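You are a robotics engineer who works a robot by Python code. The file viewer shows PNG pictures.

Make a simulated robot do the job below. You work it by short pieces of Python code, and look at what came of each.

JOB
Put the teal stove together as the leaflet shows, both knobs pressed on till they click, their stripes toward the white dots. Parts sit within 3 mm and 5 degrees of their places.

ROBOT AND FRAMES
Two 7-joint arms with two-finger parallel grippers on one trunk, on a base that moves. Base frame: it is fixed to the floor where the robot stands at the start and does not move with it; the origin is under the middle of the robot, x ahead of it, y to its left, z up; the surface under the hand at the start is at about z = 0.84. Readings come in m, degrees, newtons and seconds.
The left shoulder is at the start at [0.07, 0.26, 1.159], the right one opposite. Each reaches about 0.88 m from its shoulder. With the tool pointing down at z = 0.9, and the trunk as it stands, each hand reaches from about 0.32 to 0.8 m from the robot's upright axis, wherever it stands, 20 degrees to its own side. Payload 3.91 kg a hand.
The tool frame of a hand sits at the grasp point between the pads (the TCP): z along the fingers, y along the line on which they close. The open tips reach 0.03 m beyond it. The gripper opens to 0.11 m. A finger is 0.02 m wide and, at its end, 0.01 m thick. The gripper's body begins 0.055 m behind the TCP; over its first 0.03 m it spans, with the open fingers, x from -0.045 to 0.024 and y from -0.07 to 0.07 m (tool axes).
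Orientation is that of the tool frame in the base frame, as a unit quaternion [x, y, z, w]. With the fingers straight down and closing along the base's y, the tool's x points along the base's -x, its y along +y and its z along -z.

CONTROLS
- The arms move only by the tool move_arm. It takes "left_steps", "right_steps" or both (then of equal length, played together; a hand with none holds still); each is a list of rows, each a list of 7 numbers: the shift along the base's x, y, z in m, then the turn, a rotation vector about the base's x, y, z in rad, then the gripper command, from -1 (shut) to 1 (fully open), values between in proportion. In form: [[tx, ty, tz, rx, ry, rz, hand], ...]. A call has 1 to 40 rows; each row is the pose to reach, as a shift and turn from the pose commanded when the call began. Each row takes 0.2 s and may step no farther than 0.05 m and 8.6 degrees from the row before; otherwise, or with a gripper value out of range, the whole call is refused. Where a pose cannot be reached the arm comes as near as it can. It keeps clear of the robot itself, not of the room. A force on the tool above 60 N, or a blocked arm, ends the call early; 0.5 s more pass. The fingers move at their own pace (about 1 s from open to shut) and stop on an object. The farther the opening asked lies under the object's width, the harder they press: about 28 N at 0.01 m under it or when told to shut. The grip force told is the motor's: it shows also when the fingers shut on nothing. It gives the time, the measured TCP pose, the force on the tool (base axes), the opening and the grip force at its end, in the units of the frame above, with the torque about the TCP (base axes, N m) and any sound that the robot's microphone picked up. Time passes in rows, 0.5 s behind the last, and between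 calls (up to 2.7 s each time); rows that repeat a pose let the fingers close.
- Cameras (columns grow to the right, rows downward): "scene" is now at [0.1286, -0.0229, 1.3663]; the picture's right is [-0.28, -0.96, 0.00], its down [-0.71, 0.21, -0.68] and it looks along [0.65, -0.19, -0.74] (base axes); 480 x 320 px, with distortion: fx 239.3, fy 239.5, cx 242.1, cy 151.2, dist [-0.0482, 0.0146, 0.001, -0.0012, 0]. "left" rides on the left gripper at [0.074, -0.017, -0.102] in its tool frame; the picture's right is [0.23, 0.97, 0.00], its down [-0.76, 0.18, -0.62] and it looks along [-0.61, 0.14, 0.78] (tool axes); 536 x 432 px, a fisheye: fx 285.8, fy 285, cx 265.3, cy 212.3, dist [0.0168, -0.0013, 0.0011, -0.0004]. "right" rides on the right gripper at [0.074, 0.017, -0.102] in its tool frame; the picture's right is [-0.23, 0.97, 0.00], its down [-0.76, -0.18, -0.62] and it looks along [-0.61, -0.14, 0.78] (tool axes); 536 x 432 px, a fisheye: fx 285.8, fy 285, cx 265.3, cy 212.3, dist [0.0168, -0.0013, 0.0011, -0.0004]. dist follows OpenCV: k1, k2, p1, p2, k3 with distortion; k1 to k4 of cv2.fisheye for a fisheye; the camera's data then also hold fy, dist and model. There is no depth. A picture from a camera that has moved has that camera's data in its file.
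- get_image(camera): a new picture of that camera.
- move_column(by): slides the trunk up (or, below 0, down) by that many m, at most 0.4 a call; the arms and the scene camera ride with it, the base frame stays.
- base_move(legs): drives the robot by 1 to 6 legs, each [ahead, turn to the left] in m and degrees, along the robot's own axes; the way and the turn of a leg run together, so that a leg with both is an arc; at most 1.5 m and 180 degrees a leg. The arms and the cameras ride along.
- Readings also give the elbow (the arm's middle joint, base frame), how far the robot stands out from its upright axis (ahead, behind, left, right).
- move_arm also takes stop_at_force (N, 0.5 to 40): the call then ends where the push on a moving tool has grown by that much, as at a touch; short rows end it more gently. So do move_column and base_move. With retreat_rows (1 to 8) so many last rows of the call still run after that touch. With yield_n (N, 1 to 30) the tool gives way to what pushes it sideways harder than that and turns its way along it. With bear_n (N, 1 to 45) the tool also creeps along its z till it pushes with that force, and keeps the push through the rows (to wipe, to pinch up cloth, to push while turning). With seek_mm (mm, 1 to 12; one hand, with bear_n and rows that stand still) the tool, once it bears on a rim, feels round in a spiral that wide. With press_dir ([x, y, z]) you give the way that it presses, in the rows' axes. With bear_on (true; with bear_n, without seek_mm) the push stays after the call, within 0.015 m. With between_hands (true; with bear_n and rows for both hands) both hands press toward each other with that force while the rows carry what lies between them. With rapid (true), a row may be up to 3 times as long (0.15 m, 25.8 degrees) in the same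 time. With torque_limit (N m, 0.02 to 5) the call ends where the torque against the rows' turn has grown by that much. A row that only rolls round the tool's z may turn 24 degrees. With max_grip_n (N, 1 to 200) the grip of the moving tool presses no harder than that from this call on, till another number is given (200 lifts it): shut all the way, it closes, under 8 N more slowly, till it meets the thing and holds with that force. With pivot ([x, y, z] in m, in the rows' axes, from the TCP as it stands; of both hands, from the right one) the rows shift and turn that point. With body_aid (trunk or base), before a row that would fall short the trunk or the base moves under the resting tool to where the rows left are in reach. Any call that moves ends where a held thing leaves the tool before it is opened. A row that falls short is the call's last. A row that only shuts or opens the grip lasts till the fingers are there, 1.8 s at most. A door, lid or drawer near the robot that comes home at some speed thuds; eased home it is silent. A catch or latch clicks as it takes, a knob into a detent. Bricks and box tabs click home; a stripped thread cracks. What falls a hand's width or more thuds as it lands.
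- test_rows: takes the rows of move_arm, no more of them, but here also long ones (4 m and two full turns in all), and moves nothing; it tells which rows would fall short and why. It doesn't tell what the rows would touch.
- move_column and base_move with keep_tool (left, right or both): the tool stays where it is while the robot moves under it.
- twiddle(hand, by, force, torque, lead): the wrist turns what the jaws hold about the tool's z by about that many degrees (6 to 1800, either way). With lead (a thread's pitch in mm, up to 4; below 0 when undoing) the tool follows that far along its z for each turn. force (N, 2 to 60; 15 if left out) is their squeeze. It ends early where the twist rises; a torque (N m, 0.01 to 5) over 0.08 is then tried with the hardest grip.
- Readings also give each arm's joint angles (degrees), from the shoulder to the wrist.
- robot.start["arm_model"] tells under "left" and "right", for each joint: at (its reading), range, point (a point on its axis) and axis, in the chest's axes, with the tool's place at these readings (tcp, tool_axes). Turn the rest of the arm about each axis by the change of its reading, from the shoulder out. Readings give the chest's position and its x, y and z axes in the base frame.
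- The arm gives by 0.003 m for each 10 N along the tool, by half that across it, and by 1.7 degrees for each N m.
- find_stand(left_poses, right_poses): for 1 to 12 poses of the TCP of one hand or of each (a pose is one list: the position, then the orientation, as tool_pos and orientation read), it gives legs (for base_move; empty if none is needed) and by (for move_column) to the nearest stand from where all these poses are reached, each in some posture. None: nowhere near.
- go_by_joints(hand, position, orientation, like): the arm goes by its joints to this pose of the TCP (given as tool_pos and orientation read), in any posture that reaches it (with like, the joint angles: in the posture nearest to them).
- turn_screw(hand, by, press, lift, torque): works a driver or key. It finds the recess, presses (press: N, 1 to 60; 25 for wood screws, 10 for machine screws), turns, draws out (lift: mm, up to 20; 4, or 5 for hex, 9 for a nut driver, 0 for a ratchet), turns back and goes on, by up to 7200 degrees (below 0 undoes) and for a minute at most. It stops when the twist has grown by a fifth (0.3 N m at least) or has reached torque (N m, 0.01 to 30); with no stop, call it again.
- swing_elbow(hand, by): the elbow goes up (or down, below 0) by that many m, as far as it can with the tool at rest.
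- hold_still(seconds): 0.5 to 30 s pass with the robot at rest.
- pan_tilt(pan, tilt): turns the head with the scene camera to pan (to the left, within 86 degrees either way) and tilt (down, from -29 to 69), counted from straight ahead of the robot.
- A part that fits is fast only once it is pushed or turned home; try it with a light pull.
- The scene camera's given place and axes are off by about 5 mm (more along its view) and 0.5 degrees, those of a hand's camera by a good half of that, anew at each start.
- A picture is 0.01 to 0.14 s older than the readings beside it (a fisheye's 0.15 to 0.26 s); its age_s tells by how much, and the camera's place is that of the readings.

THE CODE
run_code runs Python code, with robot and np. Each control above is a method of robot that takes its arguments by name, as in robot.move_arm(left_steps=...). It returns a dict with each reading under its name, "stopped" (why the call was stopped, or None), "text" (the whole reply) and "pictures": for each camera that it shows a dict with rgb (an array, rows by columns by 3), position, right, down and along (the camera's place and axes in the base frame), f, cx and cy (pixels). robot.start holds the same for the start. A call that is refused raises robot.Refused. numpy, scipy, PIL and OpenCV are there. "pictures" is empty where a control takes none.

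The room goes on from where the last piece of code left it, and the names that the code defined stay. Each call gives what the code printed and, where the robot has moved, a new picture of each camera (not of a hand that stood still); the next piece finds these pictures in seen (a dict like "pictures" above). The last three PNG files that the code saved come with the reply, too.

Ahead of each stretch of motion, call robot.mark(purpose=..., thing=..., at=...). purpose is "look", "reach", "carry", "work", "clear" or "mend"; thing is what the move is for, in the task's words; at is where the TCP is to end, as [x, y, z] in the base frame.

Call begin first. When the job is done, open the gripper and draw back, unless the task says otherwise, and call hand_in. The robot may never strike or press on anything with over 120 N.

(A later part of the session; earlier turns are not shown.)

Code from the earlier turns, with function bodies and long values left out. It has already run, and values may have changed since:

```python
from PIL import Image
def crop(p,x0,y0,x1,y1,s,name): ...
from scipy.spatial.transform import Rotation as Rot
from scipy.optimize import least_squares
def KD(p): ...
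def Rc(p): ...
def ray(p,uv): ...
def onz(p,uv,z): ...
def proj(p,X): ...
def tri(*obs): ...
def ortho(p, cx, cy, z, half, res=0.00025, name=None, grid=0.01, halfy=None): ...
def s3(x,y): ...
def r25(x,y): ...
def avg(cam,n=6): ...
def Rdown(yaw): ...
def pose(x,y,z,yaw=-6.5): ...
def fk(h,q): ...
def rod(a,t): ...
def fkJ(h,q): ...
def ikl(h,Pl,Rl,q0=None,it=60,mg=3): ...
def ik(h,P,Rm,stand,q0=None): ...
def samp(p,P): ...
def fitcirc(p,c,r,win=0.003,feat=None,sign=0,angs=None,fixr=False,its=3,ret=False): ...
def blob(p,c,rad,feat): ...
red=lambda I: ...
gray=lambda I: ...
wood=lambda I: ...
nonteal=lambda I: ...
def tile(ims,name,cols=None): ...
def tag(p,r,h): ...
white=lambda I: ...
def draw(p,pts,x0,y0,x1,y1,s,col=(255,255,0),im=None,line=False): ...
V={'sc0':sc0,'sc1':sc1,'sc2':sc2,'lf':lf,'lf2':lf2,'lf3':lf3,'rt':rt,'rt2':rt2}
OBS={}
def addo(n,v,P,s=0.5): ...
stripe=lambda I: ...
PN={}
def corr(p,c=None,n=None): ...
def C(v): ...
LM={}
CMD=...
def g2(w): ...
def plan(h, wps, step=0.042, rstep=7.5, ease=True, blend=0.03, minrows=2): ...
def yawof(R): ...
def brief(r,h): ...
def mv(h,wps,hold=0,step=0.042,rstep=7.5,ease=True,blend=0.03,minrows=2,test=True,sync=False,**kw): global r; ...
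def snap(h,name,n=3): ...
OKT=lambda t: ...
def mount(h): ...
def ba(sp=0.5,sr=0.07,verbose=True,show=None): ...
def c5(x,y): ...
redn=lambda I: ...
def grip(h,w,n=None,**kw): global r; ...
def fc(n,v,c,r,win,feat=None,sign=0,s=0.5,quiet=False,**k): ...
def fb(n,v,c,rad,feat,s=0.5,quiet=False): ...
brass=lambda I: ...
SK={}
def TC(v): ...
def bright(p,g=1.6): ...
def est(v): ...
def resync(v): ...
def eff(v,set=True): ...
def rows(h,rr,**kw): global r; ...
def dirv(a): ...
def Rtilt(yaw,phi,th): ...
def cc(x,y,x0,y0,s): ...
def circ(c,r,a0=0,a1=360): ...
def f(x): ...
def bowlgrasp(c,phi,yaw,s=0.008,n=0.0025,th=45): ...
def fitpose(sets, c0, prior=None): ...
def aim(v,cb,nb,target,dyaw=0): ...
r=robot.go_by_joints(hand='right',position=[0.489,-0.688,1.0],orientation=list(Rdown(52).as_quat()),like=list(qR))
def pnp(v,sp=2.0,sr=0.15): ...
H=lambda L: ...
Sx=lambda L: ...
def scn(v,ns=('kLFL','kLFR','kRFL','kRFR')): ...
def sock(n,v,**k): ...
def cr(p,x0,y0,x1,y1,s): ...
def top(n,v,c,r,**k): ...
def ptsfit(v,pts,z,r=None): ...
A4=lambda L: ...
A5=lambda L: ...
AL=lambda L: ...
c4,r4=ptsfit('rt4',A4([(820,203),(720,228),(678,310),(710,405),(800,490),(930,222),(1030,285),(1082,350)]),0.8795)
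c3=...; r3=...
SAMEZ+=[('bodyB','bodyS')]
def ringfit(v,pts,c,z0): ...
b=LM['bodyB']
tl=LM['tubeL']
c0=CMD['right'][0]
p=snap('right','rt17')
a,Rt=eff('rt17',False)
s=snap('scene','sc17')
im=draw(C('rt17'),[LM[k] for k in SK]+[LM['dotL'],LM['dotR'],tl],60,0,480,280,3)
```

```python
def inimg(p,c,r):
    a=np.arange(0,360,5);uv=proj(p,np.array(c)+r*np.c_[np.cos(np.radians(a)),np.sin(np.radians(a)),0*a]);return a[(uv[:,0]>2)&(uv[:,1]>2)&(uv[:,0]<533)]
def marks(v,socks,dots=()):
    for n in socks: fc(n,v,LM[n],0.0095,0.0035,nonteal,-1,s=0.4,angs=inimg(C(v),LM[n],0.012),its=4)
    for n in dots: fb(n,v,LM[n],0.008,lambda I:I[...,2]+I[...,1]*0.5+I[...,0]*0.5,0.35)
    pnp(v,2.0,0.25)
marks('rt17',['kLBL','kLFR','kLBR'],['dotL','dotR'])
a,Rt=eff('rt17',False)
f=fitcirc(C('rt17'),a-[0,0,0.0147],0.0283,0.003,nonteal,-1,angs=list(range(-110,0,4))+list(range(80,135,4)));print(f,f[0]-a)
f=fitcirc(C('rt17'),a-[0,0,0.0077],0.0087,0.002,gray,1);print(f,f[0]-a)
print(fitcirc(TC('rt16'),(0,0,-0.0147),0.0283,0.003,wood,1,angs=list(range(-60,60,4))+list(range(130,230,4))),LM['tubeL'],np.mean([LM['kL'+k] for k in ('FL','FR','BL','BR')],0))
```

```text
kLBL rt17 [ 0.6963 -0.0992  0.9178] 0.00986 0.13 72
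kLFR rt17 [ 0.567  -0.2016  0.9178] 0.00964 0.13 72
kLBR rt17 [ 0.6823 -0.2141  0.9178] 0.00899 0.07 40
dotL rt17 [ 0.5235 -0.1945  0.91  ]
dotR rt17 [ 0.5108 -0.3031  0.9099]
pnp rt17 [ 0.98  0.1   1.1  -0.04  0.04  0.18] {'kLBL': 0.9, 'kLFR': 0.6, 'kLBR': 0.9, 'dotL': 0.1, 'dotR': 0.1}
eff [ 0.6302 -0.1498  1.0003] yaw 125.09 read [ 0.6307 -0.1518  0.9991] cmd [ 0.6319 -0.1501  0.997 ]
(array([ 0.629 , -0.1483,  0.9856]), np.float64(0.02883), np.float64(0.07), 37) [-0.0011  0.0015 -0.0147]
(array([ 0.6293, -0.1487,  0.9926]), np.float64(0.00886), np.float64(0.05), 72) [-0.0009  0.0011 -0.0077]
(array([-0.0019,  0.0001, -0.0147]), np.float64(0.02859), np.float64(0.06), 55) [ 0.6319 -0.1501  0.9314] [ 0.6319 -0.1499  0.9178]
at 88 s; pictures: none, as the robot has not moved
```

```python
a,Rt=eff('rt17');T=a+[0.0028,-0.0015,0]
mv('right',[([T[0],T[1],0.992],),([T[0],T[1],0.961],)],step=0.005,blend=0.001,ease=False,stop_at_force=5)
p=snap('right','rt18');PN['rt18']=PN['rt17'].copy()
marks('rt18',['kLBL','kLFR'],['dotL','dotR']);a,Rt=eff('rt18',False)
f=fitcirc(C('rt18'),a-[0,0,0.0077],0.0087,0.002,gray,1);print(f,f[0]-a)
```

```text
eff [ 0.6302 -0.1498  1.0003] yaw 125.09 read [ 0.6307 -0.1518  0.9991] cmd [ 0.6319 -0.1501  0.997 ]
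right t 89.8 pos [0.6329, -0.1512, 0.9657] yaw 125.0 z [-0.001  0.003 -1.   ] F [0.4, -0.2, 2.0] T [0.03, -0.05, -0.02] w 0.0548 g 27.9 q [100.2, -15.2, -110.9, 81.7, -67.9, 13.0, 57.6] stopped: stopped in row 8 (right hand): the force on the tool changed by as much as was asked; the commanded pose now lies on the row's line, as far along as the tool got
   > right joints allow a turn about the tool's z of: [120.0, -140.0]
   > stopped in row 8 (right hand): the force on the tool changed by as much as was asked; the commanded pose now lies on the row's line, as far along as the tool got
kLBL rt18 [ 0.6976 -0.0972  0.9178] 0.00978 0.21 72
kLFR rt18 [ 0.5657 -0.2025  0.9178] 0.00976 0.13 72
dotL rt18 [ 0.5211 -0.1955  0.91  ]
dotR rt18 [ 0.5084 -0.307   0.9099]
pnp rt18 [ 0.48  1.18 -2.13 -0.    0.05  0.17] {'kLBL': 0.2, 'kLFR': 0.4, 'dotL': 0.1, 'dotR': 0.3}
eff [ 0.6329 -0.1507  0.9649] yaw 125.17 read [ 0.6329 -0.1512  0.9657] cmd [ 0.6329 -0.1512  0.9657]
(array([ 0.632 , -0.1495,  0.9572]), np.float64(0.00885), np.float64(0.05), 72) [-0.0009  0.0012 -0.0077]
at 90 s; pictures: scene, right
```

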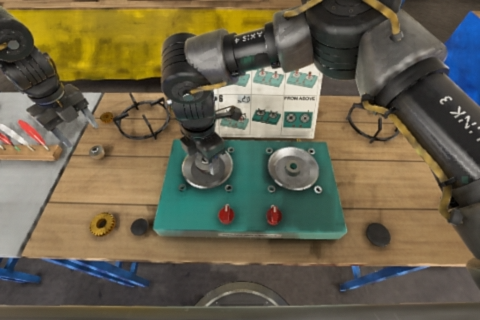

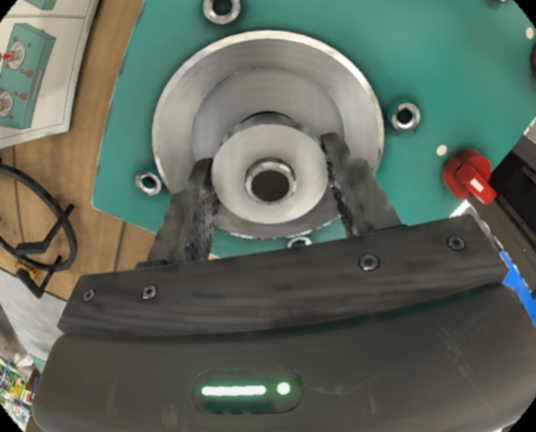

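```python
c0=CMD['right'][0];cb_=LM['capB']
robot.mark(purpose="clear",thing="big burner body",at=[cb_[0],cb_[1],0.93])
grip('right',0.078)
mv('right',[(c0+[0,-0.002,0.062],),([0.53,-0.46,1.02],Rdown(122),0.084),([0.445,-0.562,0.985],Rdown(120)),([cb_[0],cb_[1],0.925],)],blend=0.022)
p=snap('right','rt19');a,Rt=eff('rt19',False);s=snap('scene','sc18')
crop(s,160,120,345,200,6,'b.png')
b=LM['bodyS'];eff('lf16')
robot.mark(purpose="reach",thing="small burner body",at=[b[0],b[1],0.893])
mv('left',[([b[0],b[1],0.93],None,0.064),([b[0],b[1],0.893],None,0.058)],step=0.03,blend=0.01)
p=snap('left','lf17');a,Rt=eff('lf17',False)
print(fitcirc(TC('lf17'),(0,0,0.879-a[2]),0.0205,0.005,wood,1))
```

```text
right t 90.6 pos [0.6321, -0.1529, 0.9647] yaw 125.0 z [-0.001  0.003 -1.   ] F [-0.2, -0.1, -0.6] T [0.0, 0.0, -0.02] w 0.0783 g 0.0 q [100.1, -15.1, -110.9, 81.8, -67.8, 12.9, 57.6] stopped: None
   > left_mean force: [0.04, 0.15, 0.34]
   > right_mean force: [0.04, -0.03, 0.38]
   > right joints allow a turn about the tool's z of: [120.0, -140.0]
TEST: right hand would fall short: row 13, 14, 15 (row 13: joint 3, 4 at its end (1 is at the shoulder); short by 0.039 m and 1.0 degrees; another posture of the arm reaches the last pose; with body_aid the robot looks for a place from which the rows are in reach)
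Traceback (most recent call last):
  File "code57", line 5, in <module>
    mv('right',[(c0+[0,-0.002,0.062],),([0.53,-0.46,1.02],Rdown(122),0.084),([0.445,-0.562,0.985],Rdown(120)),([cb_[0],cb_[1],0.925],)],blend=0.022)
    ~~^^^^^^^^^^^^^^^^^^^^^^^^^^^^^^^^^^^^^^^^^^^^^^^^^^^^^^^^^^^^^^^^^^^^^^^^^^^^^^^^^^^^^^^^^^^^^^^^^^^^^^^^^^^^^^^^^^^^^^^^^^^^^^^^^^^^^^^^^^^^^^
  File "code16", line 41, in mv
    if not OKT(t): print('TEST:',t['text']); raise RuntimeError('rows fall short')
                                             ^^^^^^^^^^^^^^^^^^^^^^^^^^^^^^^^^^^^^
RuntimeError: rows fall short
at 91 s; pictures: scene, right
```

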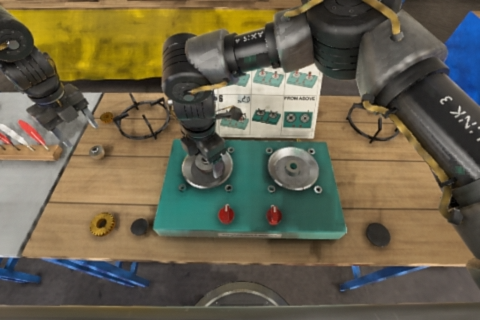

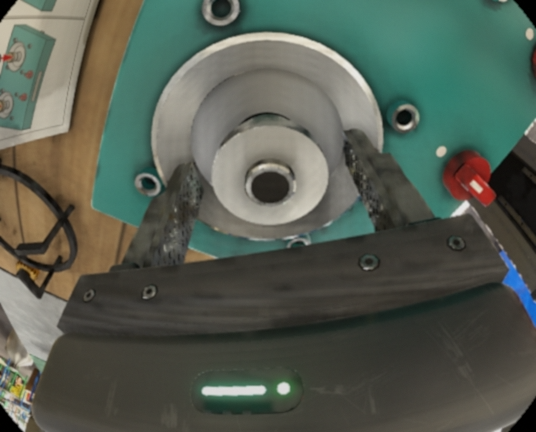

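```python
mv('right',[(c0+[0,-0.002,0.062],),([0.54,-0.48,1.01],Rdown(122),0.084),([0.485,-0.56,0.97],Rdown(120)),([cb_[0],cb_[1],0.915],)],blend=0.022)
p=snap('right','rt19');a,Rt=eff('rt19',False);s=snap('scene','sc18')
crop(s,160,120,345,200,6,'b.png')
b=LM['bodyS'];eff('lf16')
robot.mark(purpose="reach",thing="small burner body",at=[b[0],b[1],0.893])
mv('left',[([b[0],b[1],0.93],None,0.064),([b[0],b[1],0.893],None,0.058)],step=0.03,blend=0.01)
p=snap('left','lf17');a,Rt=eff('lf17',False)
print(fitcirc(TC('lf17'),(0,0,0.879-a[2]),0.0205,0.005,wood,1))
```

```text
right t 94.4 pos [0.4351, -0.5718, 0.9156] yaw 120.3 z [ 0.001  0.002 -1.   ] F [-0.2, -0.1, 1.2] T [0.02, 0.01, 0.02] w 0.0838 g 0.0 q [95.8, 57.5, -122.7, 143.4, -69.8, -20.0, 46.1] stopped: None
   > right joints allow a turn about the tool's z of: [120.0, -220.0]
eff [ 0.4361 -0.5698  0.9159] yaw 120.18 read [ 0.4351 -0.5718  0.9156] cmd [ 0.4357 -0.5703  0.915 ]
eff [0.742  0.1856 0.986 ] yaw -129.97 read [0.743  0.1861 0.9857] cmd [0.742 0.187 0.985]
left t 96.0 pos [0.7448, 0.1871, 0.8925] yaw -129.9 z [-0.002 -0.001 -1.   ] F [0.7, -0.7, 0.2] T [-0.01, 0.03, 0.01] w 0.0593 g 0.0 q [92.4, 47.7, -117.2, 82.0, -65.0, 5.0, 0.2] stopped: None
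   > left joints allow a turn about the tool's z of: [180.0, -180.0]
eff [0.745  0.1883 0.893 ] yaw -129.96 read [0.7448 0.1871 0.8925] cmd [0.7451 0.189  0.893 ]
(array([-0.0003, -0.0004, -0.014 ]), np.float64(0.02023), np.float64(0.08), 72)
at 96 s; pictures: scene, right, left, b.png
```

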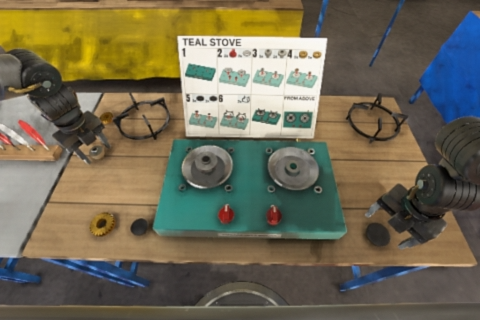

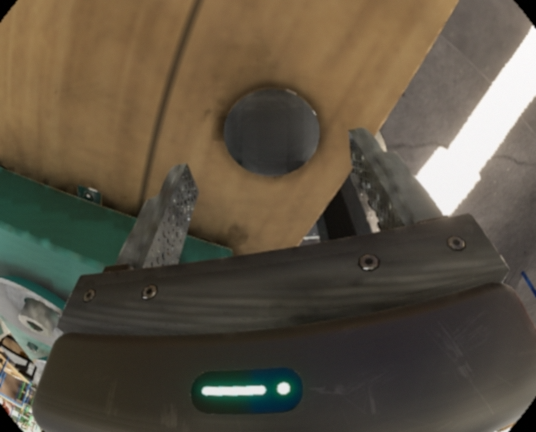

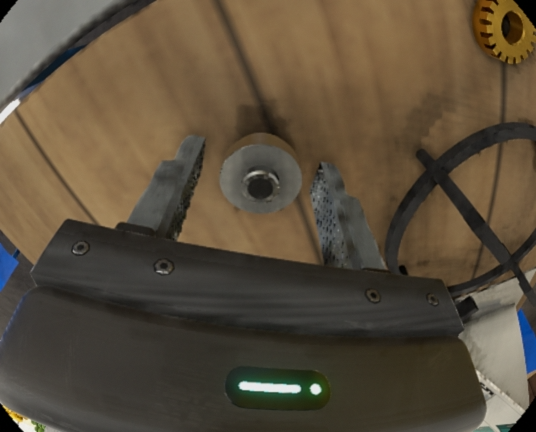

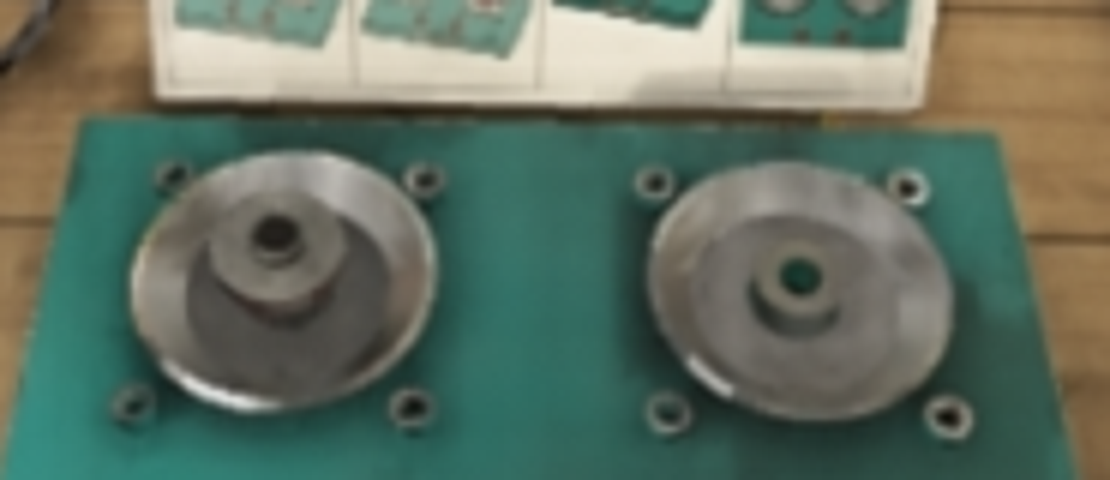

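```python
grip('left',0.0)
p=snap('left','lf18');a,Rt=eff('lf18');print(fitcirc(TC('lf18'),(0,0,-0.014),0.0205,0.003,wood,1,angs=list(range(-55,60,4))+list(range(130,230,4))))
tr=LM['tubeR'];c0=CMD['left'][0]
robot.mark(purpose="carry",thing="small burner body",at=[tr[0],tr[1],0.965])
mv('left',[(c0+[-0.01,-0.012,0.09],),([0.68,0.02,1.04],),([0.61,-0.22,1.04],),([tr[0],tr[1],1.016],Rdown(-135)),([tr[0],tr[1],0.994],)],blend=0.025)
p=snap('left','lf19');s=snap('scene','sc19')
marks('lf19',['kRBR','kRFL','kRBL'],['dotL','dotR']);a,Rt=eff('lf19',False)
f=fitcirc(C('lf19'),a-[0,0,0.007],0.0068,0.002,gray,1);print(f,f[0]-a,tr)
im=draw(C('lf19'),[LM[k] for k in SK]+[LM['dotL'],LM['dotR'],tr],60,0,480,280,3);Image.fromarray(im).save('a.png')
```

```text
left t 97.2 pos [0.7447, 0.1875, 0.8924] yaw -129.9 z [-0.002 -0.001 -1.   ] F [-0.5, 0.7, 0.4] T [-0.02, -0.02, -0.04] w 0.0382 g 28.4 q [92.4, 47.8, -117.2, 82.0, -65.1, 5.0, 0.1] stopped: None
   > left_mean force: [0.0, -0.07, 0.25]
   > right_mean force: [-0.07, 0.08, -0.12]
   > left joints allow a turn about the tool's z of: [180.0, -180.0]
eff [0.7444 0.1897 0.8925] yaw -130.06 read [0.7447 0.1875 0.8924] cmd [0.7451 0.189  0.893 ]
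(array([-0.0005, -0.    , -0.014 ]), np.float64(0.02029), np.float64(0.07), 53)
left t 101.4 pos [0.6072, -0.373, 0.9943] yaw -134.7 z [-0.006 -0.002 -1.   ] F [0.2, 0.6, -0.3] T [0.02, -0.01, 0.01] w 0.0382 g 27.9 q [104.9, -21.9, -111.9, 74.8, -66.5, 20.6, 58.6] stopped: None
   > left joints allow a turn about the tool's z of: [40.0, -120.0]
kRBR lf19 [ 0.6572 -0.4333  0.9178] 0.00977 0.13 72
kRFL lf19 [ 0.5555 -0.306   0.9178] 0.00926 0.16 72
kRBL lf19 [ 0.6701 -0.3192  0.9178] 0.00925 0.08 50
dotL lf19 [ 0.5246 -0.1956  0.91  ]
dotR lf19 [ 0.5125 -0.3028  0.9099]
pnp lf19 [ 1.01 -0.54  3.32 -0.1  -0.03  0.16] {'kRBR': 0.4, 'kRFL': 0.7, 'kRBL': 0.5, 'dotL': 0.2, 'dotR': 0.3}
eff [ 0.608  -0.3724  0.9968] yaw -134.73 read [ 0.6072 -0.373   0.9943] cmd [ 0.607  -0.3724  0.994 ]
(array([ 0.6078, -0.3723,  0.9898]), np.float64(0.00589), np.float64(0.05), 72) [-0.0002  0.0001 -0.007 ] [ 0.607  -0.3724  0.9313]
at 101 s; pictures: scene, left, a.png
```

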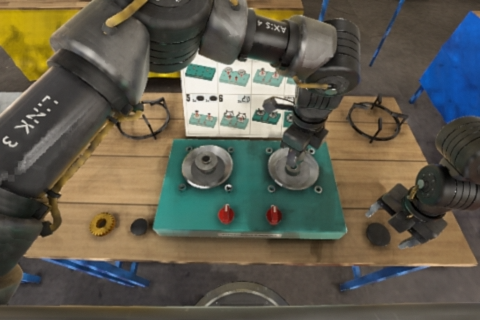

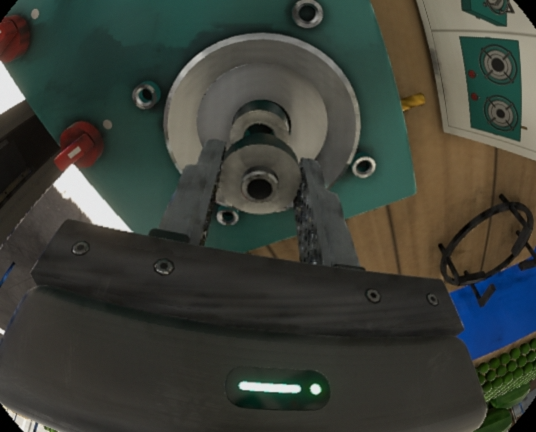

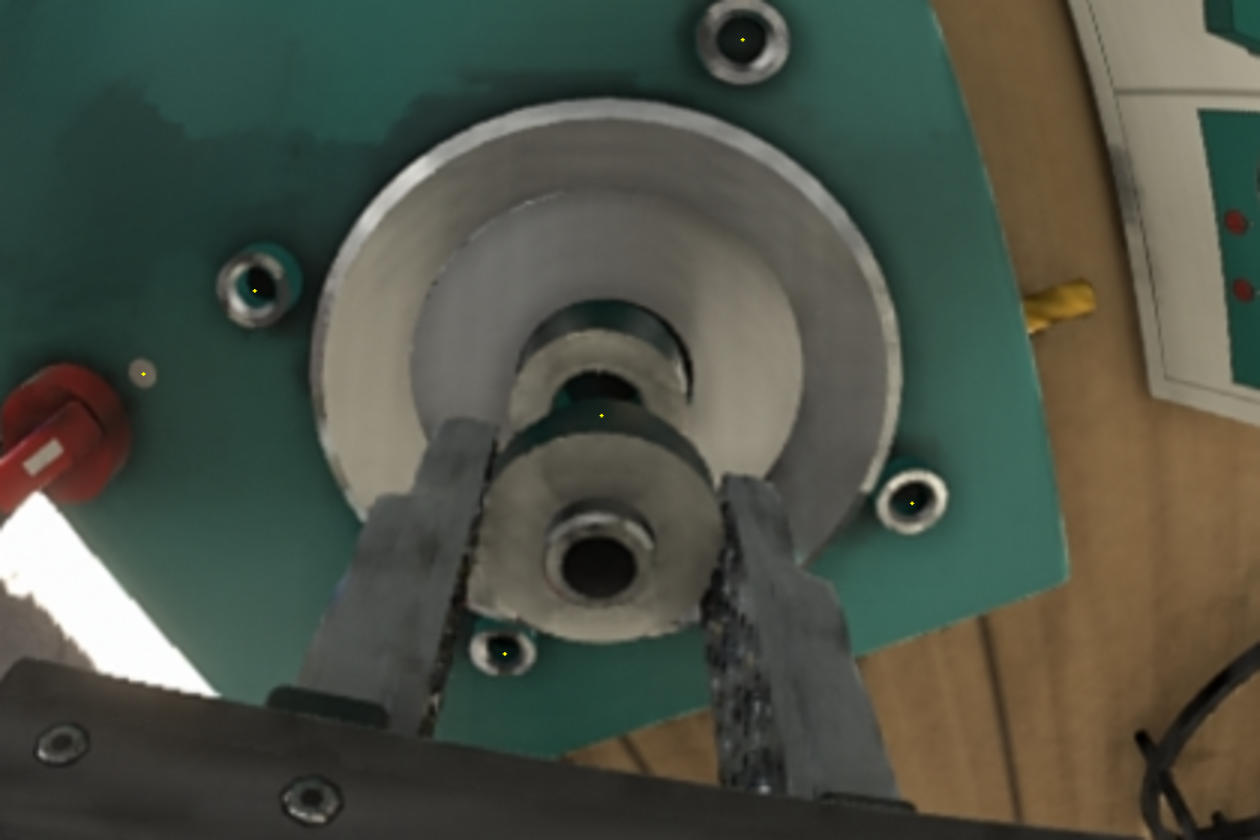

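```python
fc('kRFR','lf19',LM['kRFR'],0.0095,0.002,nonteal,-1,s=0.5);pnp('lf19',2,0.25)
crop(bright(V['lf19'],1.2),410,0,536,165,6,'a.png')
a,Rt=eff('lf19');T=tr+[0.0004,0.0002,0]
mv('left',[([T[0],T[1],0.99],),([T[0],T[1],0.960],)],step=0.005,blend=0.001,ease=False,stop_at_force=5)
p=snap('left','lf20');PN['lf20']=PN['lf19'].copy()
marks('lf20',['kRBR','kRFL','kRBL'],['dotL','dotR']);a,Rt=eff('lf20',False)
f=fitcirc(C('lf20'),a-[0,0,0.007],0.006,0.002,gray,1);print(f,f[0]-a,tr)
```

```text
kRFR lf19 [ 0.5418 -0.4236  0.9177] 0.00974 0.27 72
pnp lf19 [ 1.18 -0.55  3.32 -0.1  -0.    0.19] {'kRBR': 0.5, 'kRFL': 0.6, 'kRBL': 0.5, 'dotL': 0.3, 'dotR': 0.2, 'kRFR': 0.8}
eff [ 0.6082 -0.3724  0.9968] yaw -134.70 read [ 0.6072 -0.373   0.9943] cmd [ 0.607  -0.3724  0.994 ]
left t 103.7 pos [0.6069, -0.3732, 0.9654] yaw -134.7 z [-0.004 -0.002 -1.   ] F [-0.4, -0.4, 0.0] T [-0.01, -0.04, -0.01] w 0.0382 g 27.4 q [101.4, -22.6, -113.9, 73.5, -65.2, 18.1, 58.2] stopped: stopped in row 8 (left hand): the force on the tool changed by as much as was asked; the commanded pose now lies on the row's line, as far along as the tool got
   > left joints allow a turn about the tool's z of: [230.0, -120.0]
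   > stopped in row 8 (left hand): the force on the tool changed by as much as was asked; the commanded pose now lies on the row's line, as far along as the tool got
kRBR lf20 [ 0.6597 -0.441   0.9178] 0.01 0.15 72
kRFL lf20 [ 0.5535 -0.3088  0.9178] 0.00975 0.13 72
kRBL lf20 [ 0.6727 -0.3218  0.9178] 0.0098 0.05 44
dotL lf20 [ 0.5214 -0.1955  0.91  ]
dotR lf20 [ 0.5088 -0.3056  0.9099]
pnp lf20 [ 0.72  0.43  0.44  0.11 -0.02  0.03] {'kRBR': 0.3, 'kRFL': 0.7, 'kRBL': 0.6, 'dotL': 0.7, 'dotR': 0.5}
eff [ 0.6076 -0.3727  0.9647] yaw -134.82 read [ 0.6069 -0.3732  0.9654] cmd [ 0.6069 -0.3732  0.9654]
(array([ 0.6074, -0.3725,  0.9577]), np.float64(0.0059), np.float64(0.06), 71) [-0.0002  0.0001 -0.007 ] [ 0.607  -0.3724  0.9313]
at 104 s; pictures: scene, left, a.png
```

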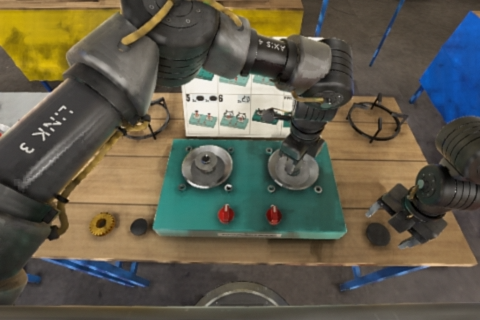

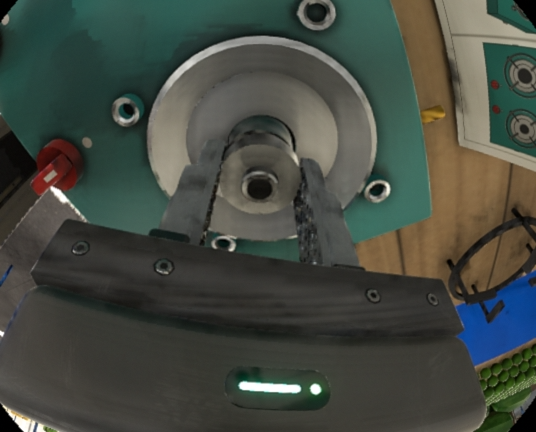

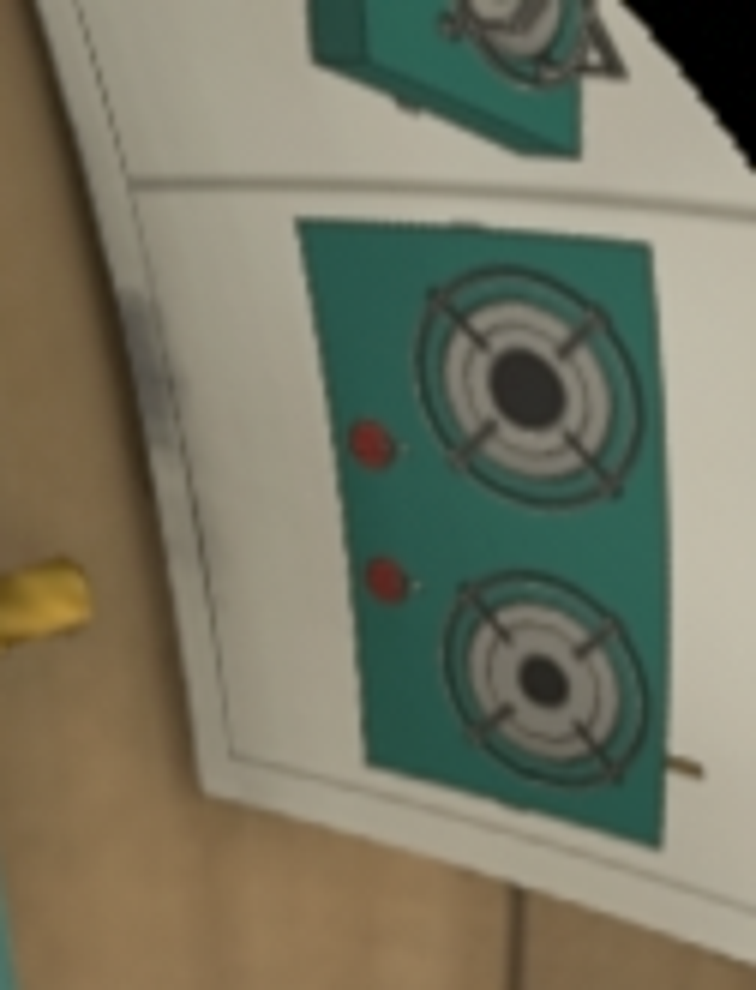

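```python
c0=CMD['left'][0];b=LM['ringB']
robot.mark(purpose="clear",thing="small burner body",at=list(c0+[0,0,0.06]))
grip('left',0.06)
robot.mark(purpose="reach",thing="big brass ring",at=[b[0],b[1],0.873])
mv('left',[(c0+[0,0.004,0.06],),([0.58,-0.05,1.025],Rdown(-130),0.075),([0.535,0.11,0.985],None,0.082),([b[0],b[1],0.91],)],blend=0.022)
p=snap('left','lf21');s=snap('scene','sc20')
c=blob(C('lf21'),b,0.02,lambda I:-gray(I));fc('ringB','lf21',c,0.0125,0.003,gray,1)
c=blob(C('rt19'),LM['capB'],0.045,lambda I:-wood(I));fc('capB','rt19',c,0.03,0.003,wood,1,s=1)
ba(sp=1.2,sr=0.15,show=['ringB','capB','tubeL','tubeR']+list(SK))
crop(bright(p,1.2),190,60,340,210,6,'a.png')
```

```text
left t 104.2 pos [0.6071, -0.3723, 0.9655] yaw -134.7 z [-0.004 -0.002 -1.   ] F [-0.4, -0.5, -1.0] T [0.0, 0.01, 0.04] w 0.0602 g 0.0 q [101.4, -22.5, -113.9, 73.7, -65.2, 18.0, 58.3] stopped: None
   > left_mean force: [-0.22, 0.09, 0.14]
   > right_mean force: [-0.21, 0.03, -0.13]
   > left joints allow a turn about the tool's z of: [230.0, -120.0]
left t 108.1 pos [0.5266, 0.1336, 0.9074] yaw -130.3 z [-0.002 -0.001 -1.   ] F [-0.3, 0.4, -0.3] T [0.0, 0.0, -0.02] w 0.08 g 0.0 q [96.4, 60.0, -123.1, 136.1, -67.9, -16.9, 36.7] stopped: None
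   > left joints allow a turn about the tool's z of: [210.0, -130.0]
ringB lf21 [0.5264 0.1338 0.8539] 0.0126 0.14 71
capB rt19 [ 0.4334 -0.5682  0.8492] 0.0307 0.31 72
scene [-1.16 -4.89  2.11  0.38  0.08 -0.01  0.  ] +- [1.68 2.37 1.84 0.22 0.14 0.11 0.19]
left [ 2.95  1.13  0.68 -0.34 -0.09 -0.19 -0.01] +- [0.37 0.57 0.83 0.12 0.09 0.08 0.16]
right [-1.92  3.6   2.8  -0.31  0.14 -0.05  0.02] +- [0.36 0.56 0.81 0.13 0.09 0.08 0.16]
capB [ 0.4352 -0.5697  0.8495] [0.7 0.8 1.2]
kLBL [ 0.6963 -0.0991  0.9178] [0.5 0.6 0.6]
kLBR [ 0.6827 -0.2144  0.9178] [0.5 0.5 0.7]
kLFL [ 0.5801 -0.0854  0.9178] [0.6 0.6 0.7]
kLFR [ 0.5668 -0.2019  0.9178] [0.4 0.4 0.6]
kRBL [ 0.6714 -0.3207  0.9178] [0.5 0.5 0.7]
kRBR [ 0.6582 -0.4366  0.9178] [0.5 0.5 0.6]
kRFL [ 0.5549 -0.3075  0.9179] [0.4 0.4 0.7]
kRFR [ 0.5418 -0.4238  0.9178] [0.5 0.5 0.7]
ringB [0.5265 0.1333 0.8539] [0.7 1.7 2.5]
tubeL [ 0.6315 -0.1505  0.9315] [0.5 0.7 0.7]
tubeR [ 0.6065 -0.3724  0.9314] [0.5 0.6 0.7]
chi2 152.60774027337493 dof 315
fingers left [[0.0, 0.6], [0.2, -0.4], [0.2, -0.3], [0.1, 0.5], [-0.7, -0.3], [0.8, -0.9]] [-0.0007  0.0011  0.0001]
fingers right [[0.6, 0.1], [-0.1, 0.3], [-0.4, -0.7], [-0.9, 0.4], [-0.5, 0.3], [-0.5, 1.8], [0.1, -0.2]] [-0.0007  0.0011  0.0001]
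rt12 [-0.65  2.18  1.08 -0.    0.02  0.15] {'kLBR': (1.0, 0.7)}
rt6 [-0.07 -3.28 -1.61 -0.24  0.05 -0.53] {'capB': (-0.8, 1.0)}
sc12 [ 0.33 -0.1  -0.03 -0.02 -0.04  0.01] {'dotR': (-1.3, -0.5)}
at 108 s; pictures: scene, left, a.png
```

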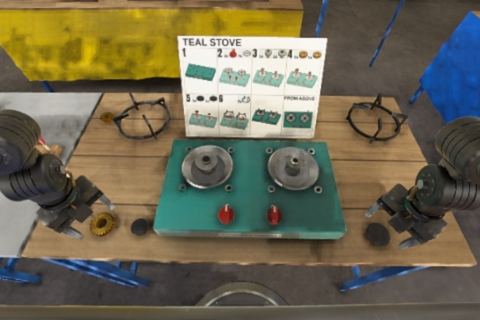

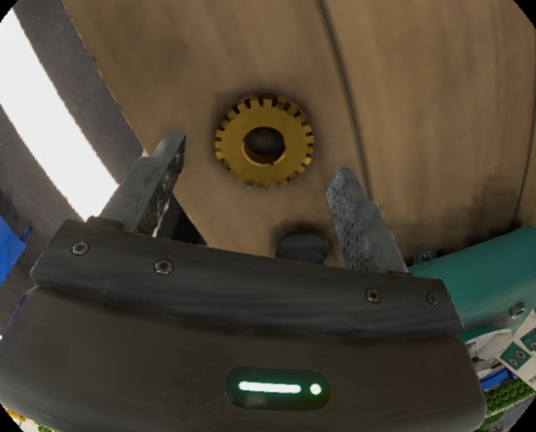

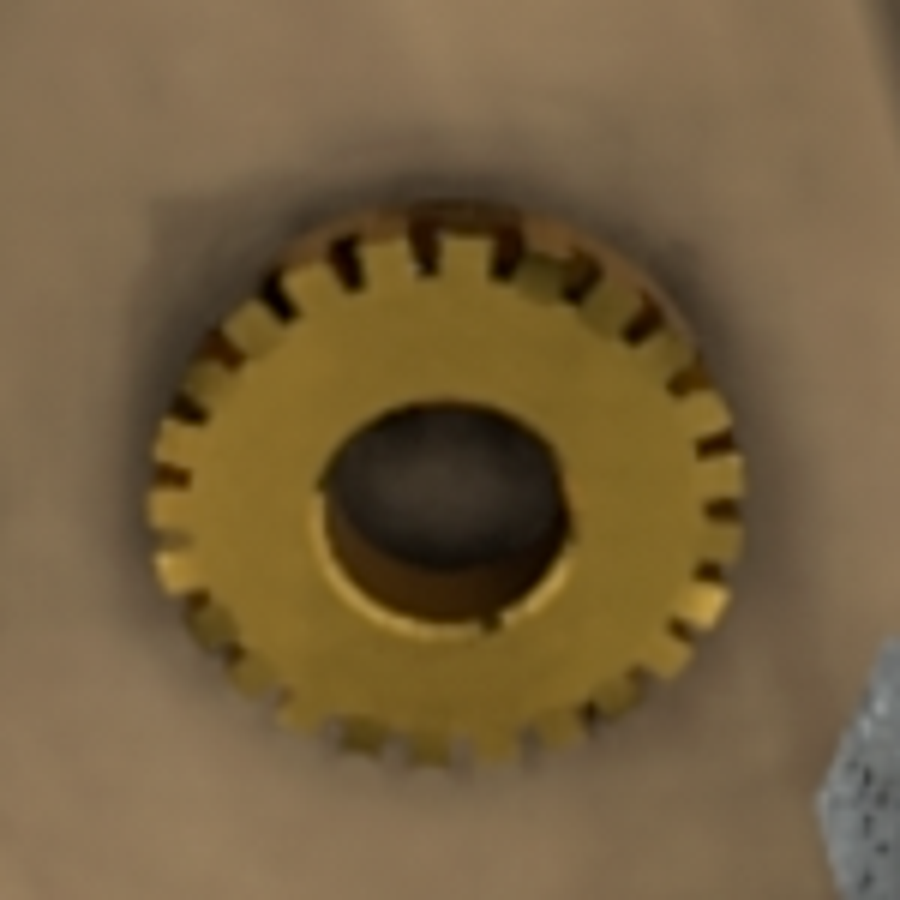

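```python
b=LM['ringB'];eff('lf21')
mv('left',[([b[0],b[1],0.873],None,0.076)],step=0.02)
grip('left',0.0)
p=snap('left','lf22');a0,Rt=eff('lf22');print(fitcirc(TC('lf22'),(0,0,0.854-a0[2]),0.0126,0.003,gray,1))
assert 0.054<r['left_gripper_width']<0.063 and a0[2]<0.877
tl=LM['tubeL'];c0=CMD['left'][0]
robot.mark(purpose="carry",thing="big brass ring",at=[tl[0],tl[1],0.984])
mv('left',[(c0+[0.015,-0.015,0.1],),([0.58,0.01,1.025],),([tl[0],tl[1],1.022],),([tl[0],tl[1],1.0],)],blend=0.022)
p=snap('left','lf23')
marks('lf23',['kLBR','kLFL','kLBL'],['dotL']);a,Rt=eff('lf23',False)
im=draw(C('lf23'),[LM[k] for k in SK]+[LM['dotL'],LM['dotR'],tl],60,0,480,280,3);Image.fromarray(im).save('a.png')
```

```text
eff [0.5251 0.1341 0.9074] yaw -130.14 read [0.5266 0.1336 0.9074] cmd [0.5266 0.1335 0.91  ]
left t 109.2 pos [0.529, 0.1334, 0.8736] yaw -130.3 z [-0.003  0.001 -1.   ] F [-1.0, -0.2, -0.4] T [-0.02, 0.01, 0.01] w 0.0764 g 0.1 q [90.4, 58.9, -123.3, 131.8, -64.1, -21.0, 32.9] stopped: None
   > left joints allow a turn about the tool's z of: [200.0, -130.0]
left t 110.2 pos [0.5291, 0.1335, 0.8735] yaw -130.3 z [-0.003  0.001 -1.   ] F [1.2, -0.4, 1.1] T [0.04, -0.03, 0.01] w 0.0583 g 28.1 q [90.4, 58.9, -123.3, 131.7, -64.1, -20.9, 32.8] stopped: None
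   > left_mean force: [-0.31, 0.03, 0.24]
   > right_mean force: [0.33, 0.07, 0.04]
   > left joints allow a turn about the tool's z of: [200.0, -130.0]
eff [0.5285 0.1328 0.8733] yaw -130.07 read [0.5291 0.1335 0.8735] cmd [0.5265 0.1333 0.873 ]
(array([ 0.0003,  0.0004, -0.0193]), np.float64(0.01269), np.float64(0.12), 72)
left t 113.0 pos [0.6301, -0.1506, 1.002] yaw -130.3 z [-0.003  0.001 -1.   ] F [-0.2, -0.5, -1.0] T [-0.03, 0.01, -0.03] w 0.0583 g 28.0 q [105.2, 12.5, -110.1, 110.8, -69.2, 8.2, 62.1] stopped: None
   > left joints allow a turn about the tool's z of: [240.0, -110.0]
kLBR lf23 [ 0.6832 -0.2106  0.9178] 0.00971 0.16 72
kLFL lf23 [ 0.5818 -0.0835  0.9178] 0.00927 0.17 72
kLBL lf23 [ 0.6959 -0.0964  0.9178] 0.00932 0.11 62
dotL lf23 [ 0.5332 -0.1949  0.91  ]
pnp lf23 [ 0.99 -1.97  2.86 -0.06  0.34 -0.39] {'kLBR': 0.6, 'kLFL': 0.5, 'kLBL': 0.3, 'dotL': 7.5}
eff [ 0.6306 -0.1513  1.0028] yaw -130.55 read [ 0.6301 -0.1506  1.002 ] cmd [ 0.6315 -0.1505  1.    ]
at 113 s; pictures: scene, left, a.png
```

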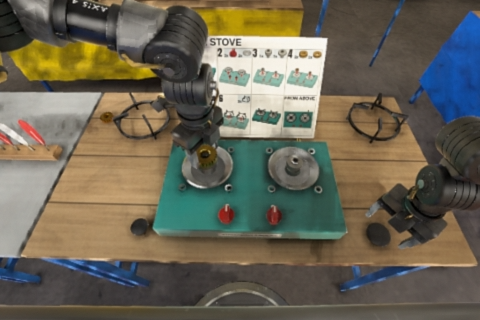

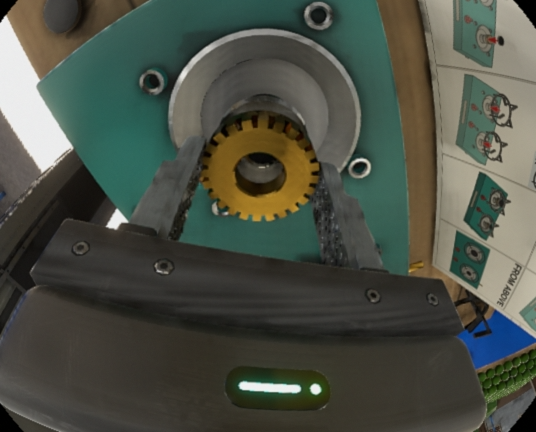

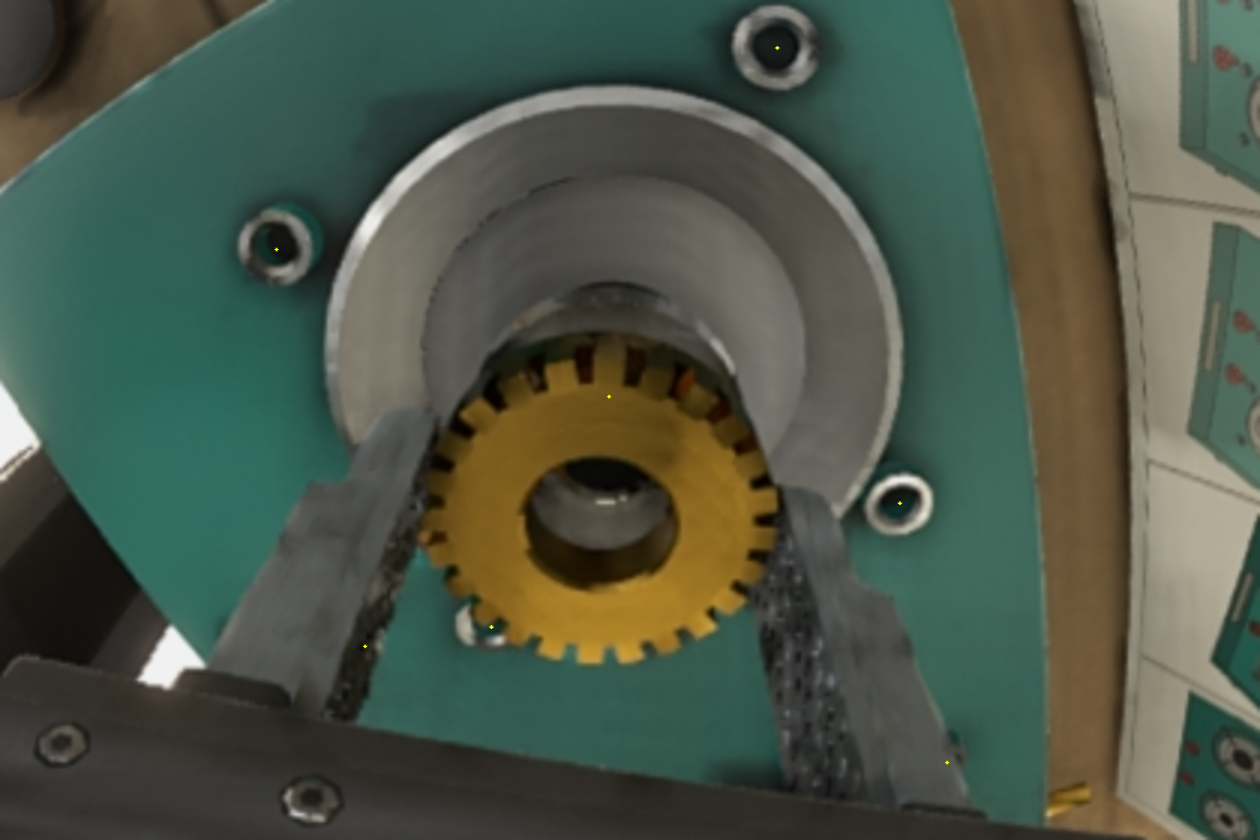

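```python
del OBS[('dotL','lf23')];pnp('lf23',2,0.2);a,Rt=eff('lf23')
f=fitcirc(C('lf23'),a-[0,0,0.0193],0.0127,0.002,gray,1);print(f,f[0]-a)
T=a+(np.array([0.6316,-0.1503,0])-f[0]);print(T)
mv('left',[([T[0],T[1],0.996],),([T[0],T[1],0.979],)],step=0.005,blend=0.001,ease=False,stop_at_force=5)
p=snap('left','lf24');PN['lf24']=PN['lf23'].copy()
marks('lf24',['kLBR','kLFL','kLBL']);a,Rt=eff('lf24',False)
f=fitcirc(C('lf24'),a-[0,0,0.0193],0.0127,0.002,gray,1);print(f,f[0]-a)
crop(bright(p,1.2),180,90,340,240,5,'a.png')
```

```text
pnp lf23 [-0.04 -2.35  2.61  0.03  0.06 -0.15] {'kLBR': 0.3, 'kLFL': 0.2, 'kLBL': 0.5}
eff [ 0.6303 -0.1517  1.0022] yaw -130.31 read [ 0.6301 -0.1506  1.002 ] cmd [ 0.6315 -0.1505  1.    ]
(array([ 0.6299, -0.152 ,  0.9829]), np.float64(0.01339), np.float64(0.13), 68) [-0.0005 -0.0003 -0.0193]
[ 0.6321 -0.15    0.0193]
left t 114.5 pos [0.6321, -0.1489, 0.9857] yaw -130.3 z [ 0.  0. -1.] F [0.3, 0.1, -1.1] T [0.0, 0.0, 0.0] w 0.0582 g 27.4 q [103.4, 12.5, -110.9, 110.0, -68.7, 6.4, 61.3] stopped: stopped in row 5 (left hand): the force on the tool changed by as much as was asked; the commanded pose now lies on the row's line, as far along as the tool got
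   > left joints allow a turn about the tool's z of: [240.0, -110.0]
   > stopped in row 5 (left hand): the force on the tool changed by as much as was asked; the commanded pose now lies on the row's line, as far along as the tool got
kLBR lf24 [ 0.6827 -0.2185  0.9178] 0.01005 0.11 72
kLFL lf24 [ 0.5777 -0.0866  0.9178] 0.00958 0.13 72
kLBL lf24 [ 0.6965 -0.1003  0.9178] 0.00976 0.06 60
pnp lf24 [ 0.25 -1.42 -1.11  0.07  0.02 -0.17] {'kLBR': 0.2, 'kLFL': 0.1, 'kLBL': 0.2}
eff [ 0.6324 -0.1491  0.9846] yaw -130.35 read [ 0.6321 -0.1489  0.9857] cmd [ 0.6321 -0.1489  0.9857]
(array([ 0.6319, -0.1495,  0.9653]), np.float64(0.01344), np.float64(0.08), 66) [-0.0005 -0.0003 -0.0193]
at 115 s; pictures: scene, left, a.png
```

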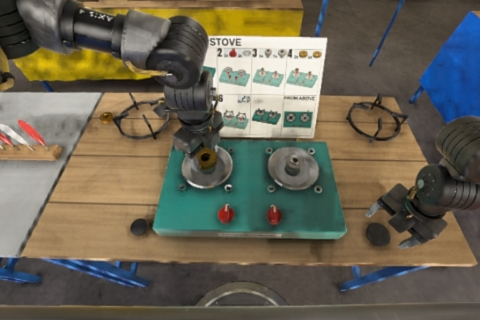

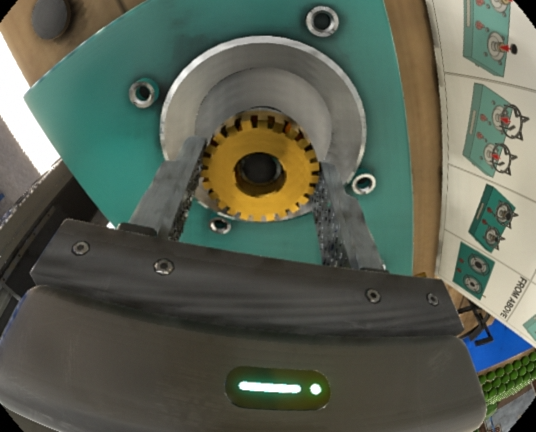

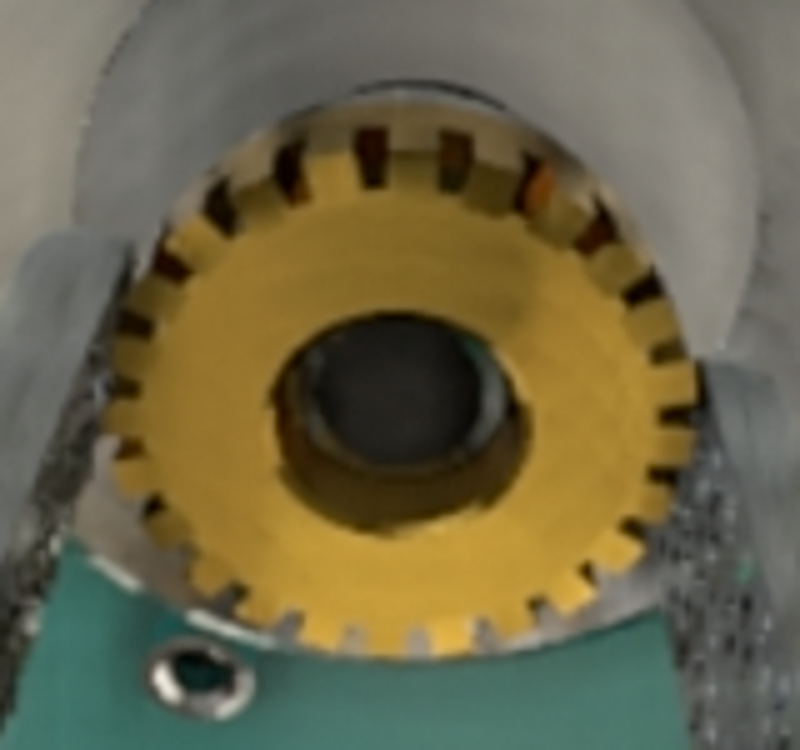

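```python
X,res=tri((C('lf2'),(266.7,196.5)),(C('lf16'),(437,10)),(C('lf17'),(513,27)),(C('sc2'),(107,117)));print(X,res)
tile([ortho(bright(C(v),1.3),X[0],X[1],0.854,0.03,0.00015) for v in ('lf2','lf16','lf17')],'a.png')
ST=(*r['chest position'][:2],-5.15,r['chest position'][2]);print(ST)
sh=np.array([ST[0],ST[1],0])+Rot.from_euler('z',-5.15,degrees=True).apply([0.07,0.26,0]);ph=np.degrees(np.arctan2(X[1]-sh[1],X[0]-sh[0]));print(ph)
c0=CMD['left'][0]
for th in (0,10,15,20):
    R_=Rtilt(ph+180,ph+180,th);G=np.array([X[0],X[1],0.847])-R_.as_matrix()[:,2]*0.026
    print(th,ik('left',G,R_.as_matrix(),ST,[90,30,-125,60,-60,20,-30]))
    mv('left',[(c0+[0,0.004,0.06],),(G+[-0.03,-0.01,0.12],R_),(G,R_)],test='only')
```

```text
[0.9163 0.2085 0.8504] [array([-0. ,  0.3]), array([-0.5,  0.4]), array([-3.3, -0.6]), array([-0. , -0.5])]
(0.1625, -0.2003, -5.15, 1.2569)
13.29645818292038
0 (np.float64(69.52782810196989), array([  81.81  ,   16.6152, -144.    ,   14.5797,  -49.9773,   53.2788,  -47.0324]))
17 left hand would fall short: row 13, 14, 15, 16, 17 (row 13: joint 3 at its end (1 is at the shoulder); short by 0.006 m and 0.0 degrees; the last pose is in reach with the trunk moved by -0.1 m; with body_aid the robot looks for a place from which the rows are in reach)
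10 (np.float64(0.6143113840608704), array([  80.628 ,   17.9796, -144.    ,   15.7058,  -44.3373,   42.3746,  -45.1368]))
17 every row is in reach
15 (np.float64(0.20954366876297328), array([  85.8716,   26.512 , -132.101 ,   36.2291,  -44.8071,   21.3055,  -45.4194]))
17 every row is in reach
20 (np.float64(0.17798050969727416), array([  87.53  ,   31.4879, -129.2717,   47.7085,  -41.5983,    9.9463,  -42.7866]))
16 every row is in reach
at 115 s; pictures: scene, a.png
```

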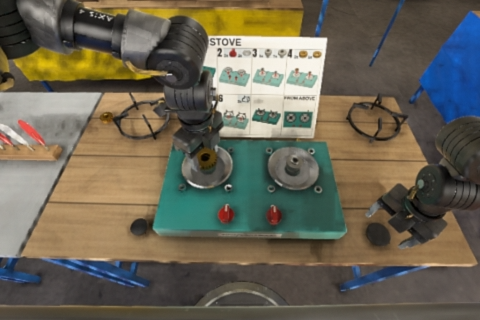

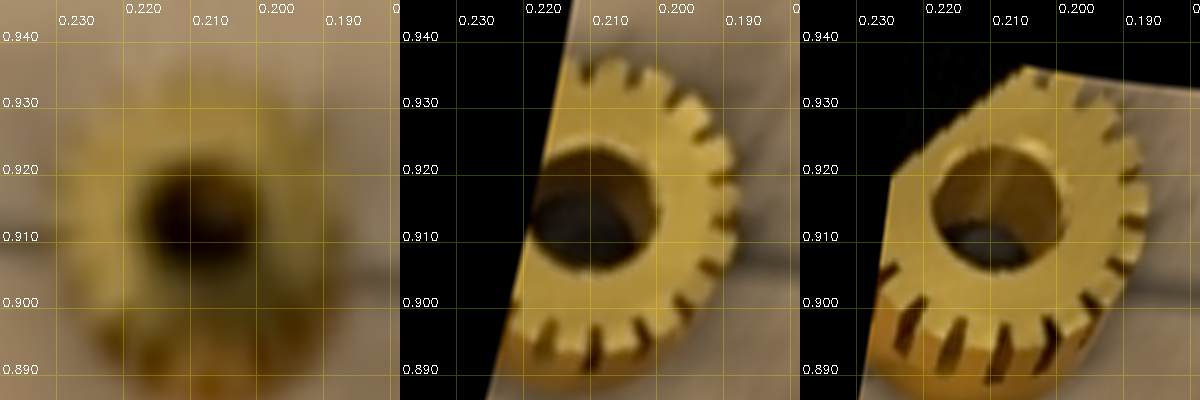

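```python
crop(bright(V['lf16'],1.5),345,60,536,260,6,'a.png')
crop(bright(V['lf2'],1.4),150,130,250,230,9,'b.png')
crop(bright(V['lf3'],1.5),455,150,536,280,7,'c.png')
```

```text
at 115 s; pictures: a.png, b.png, c.png
```

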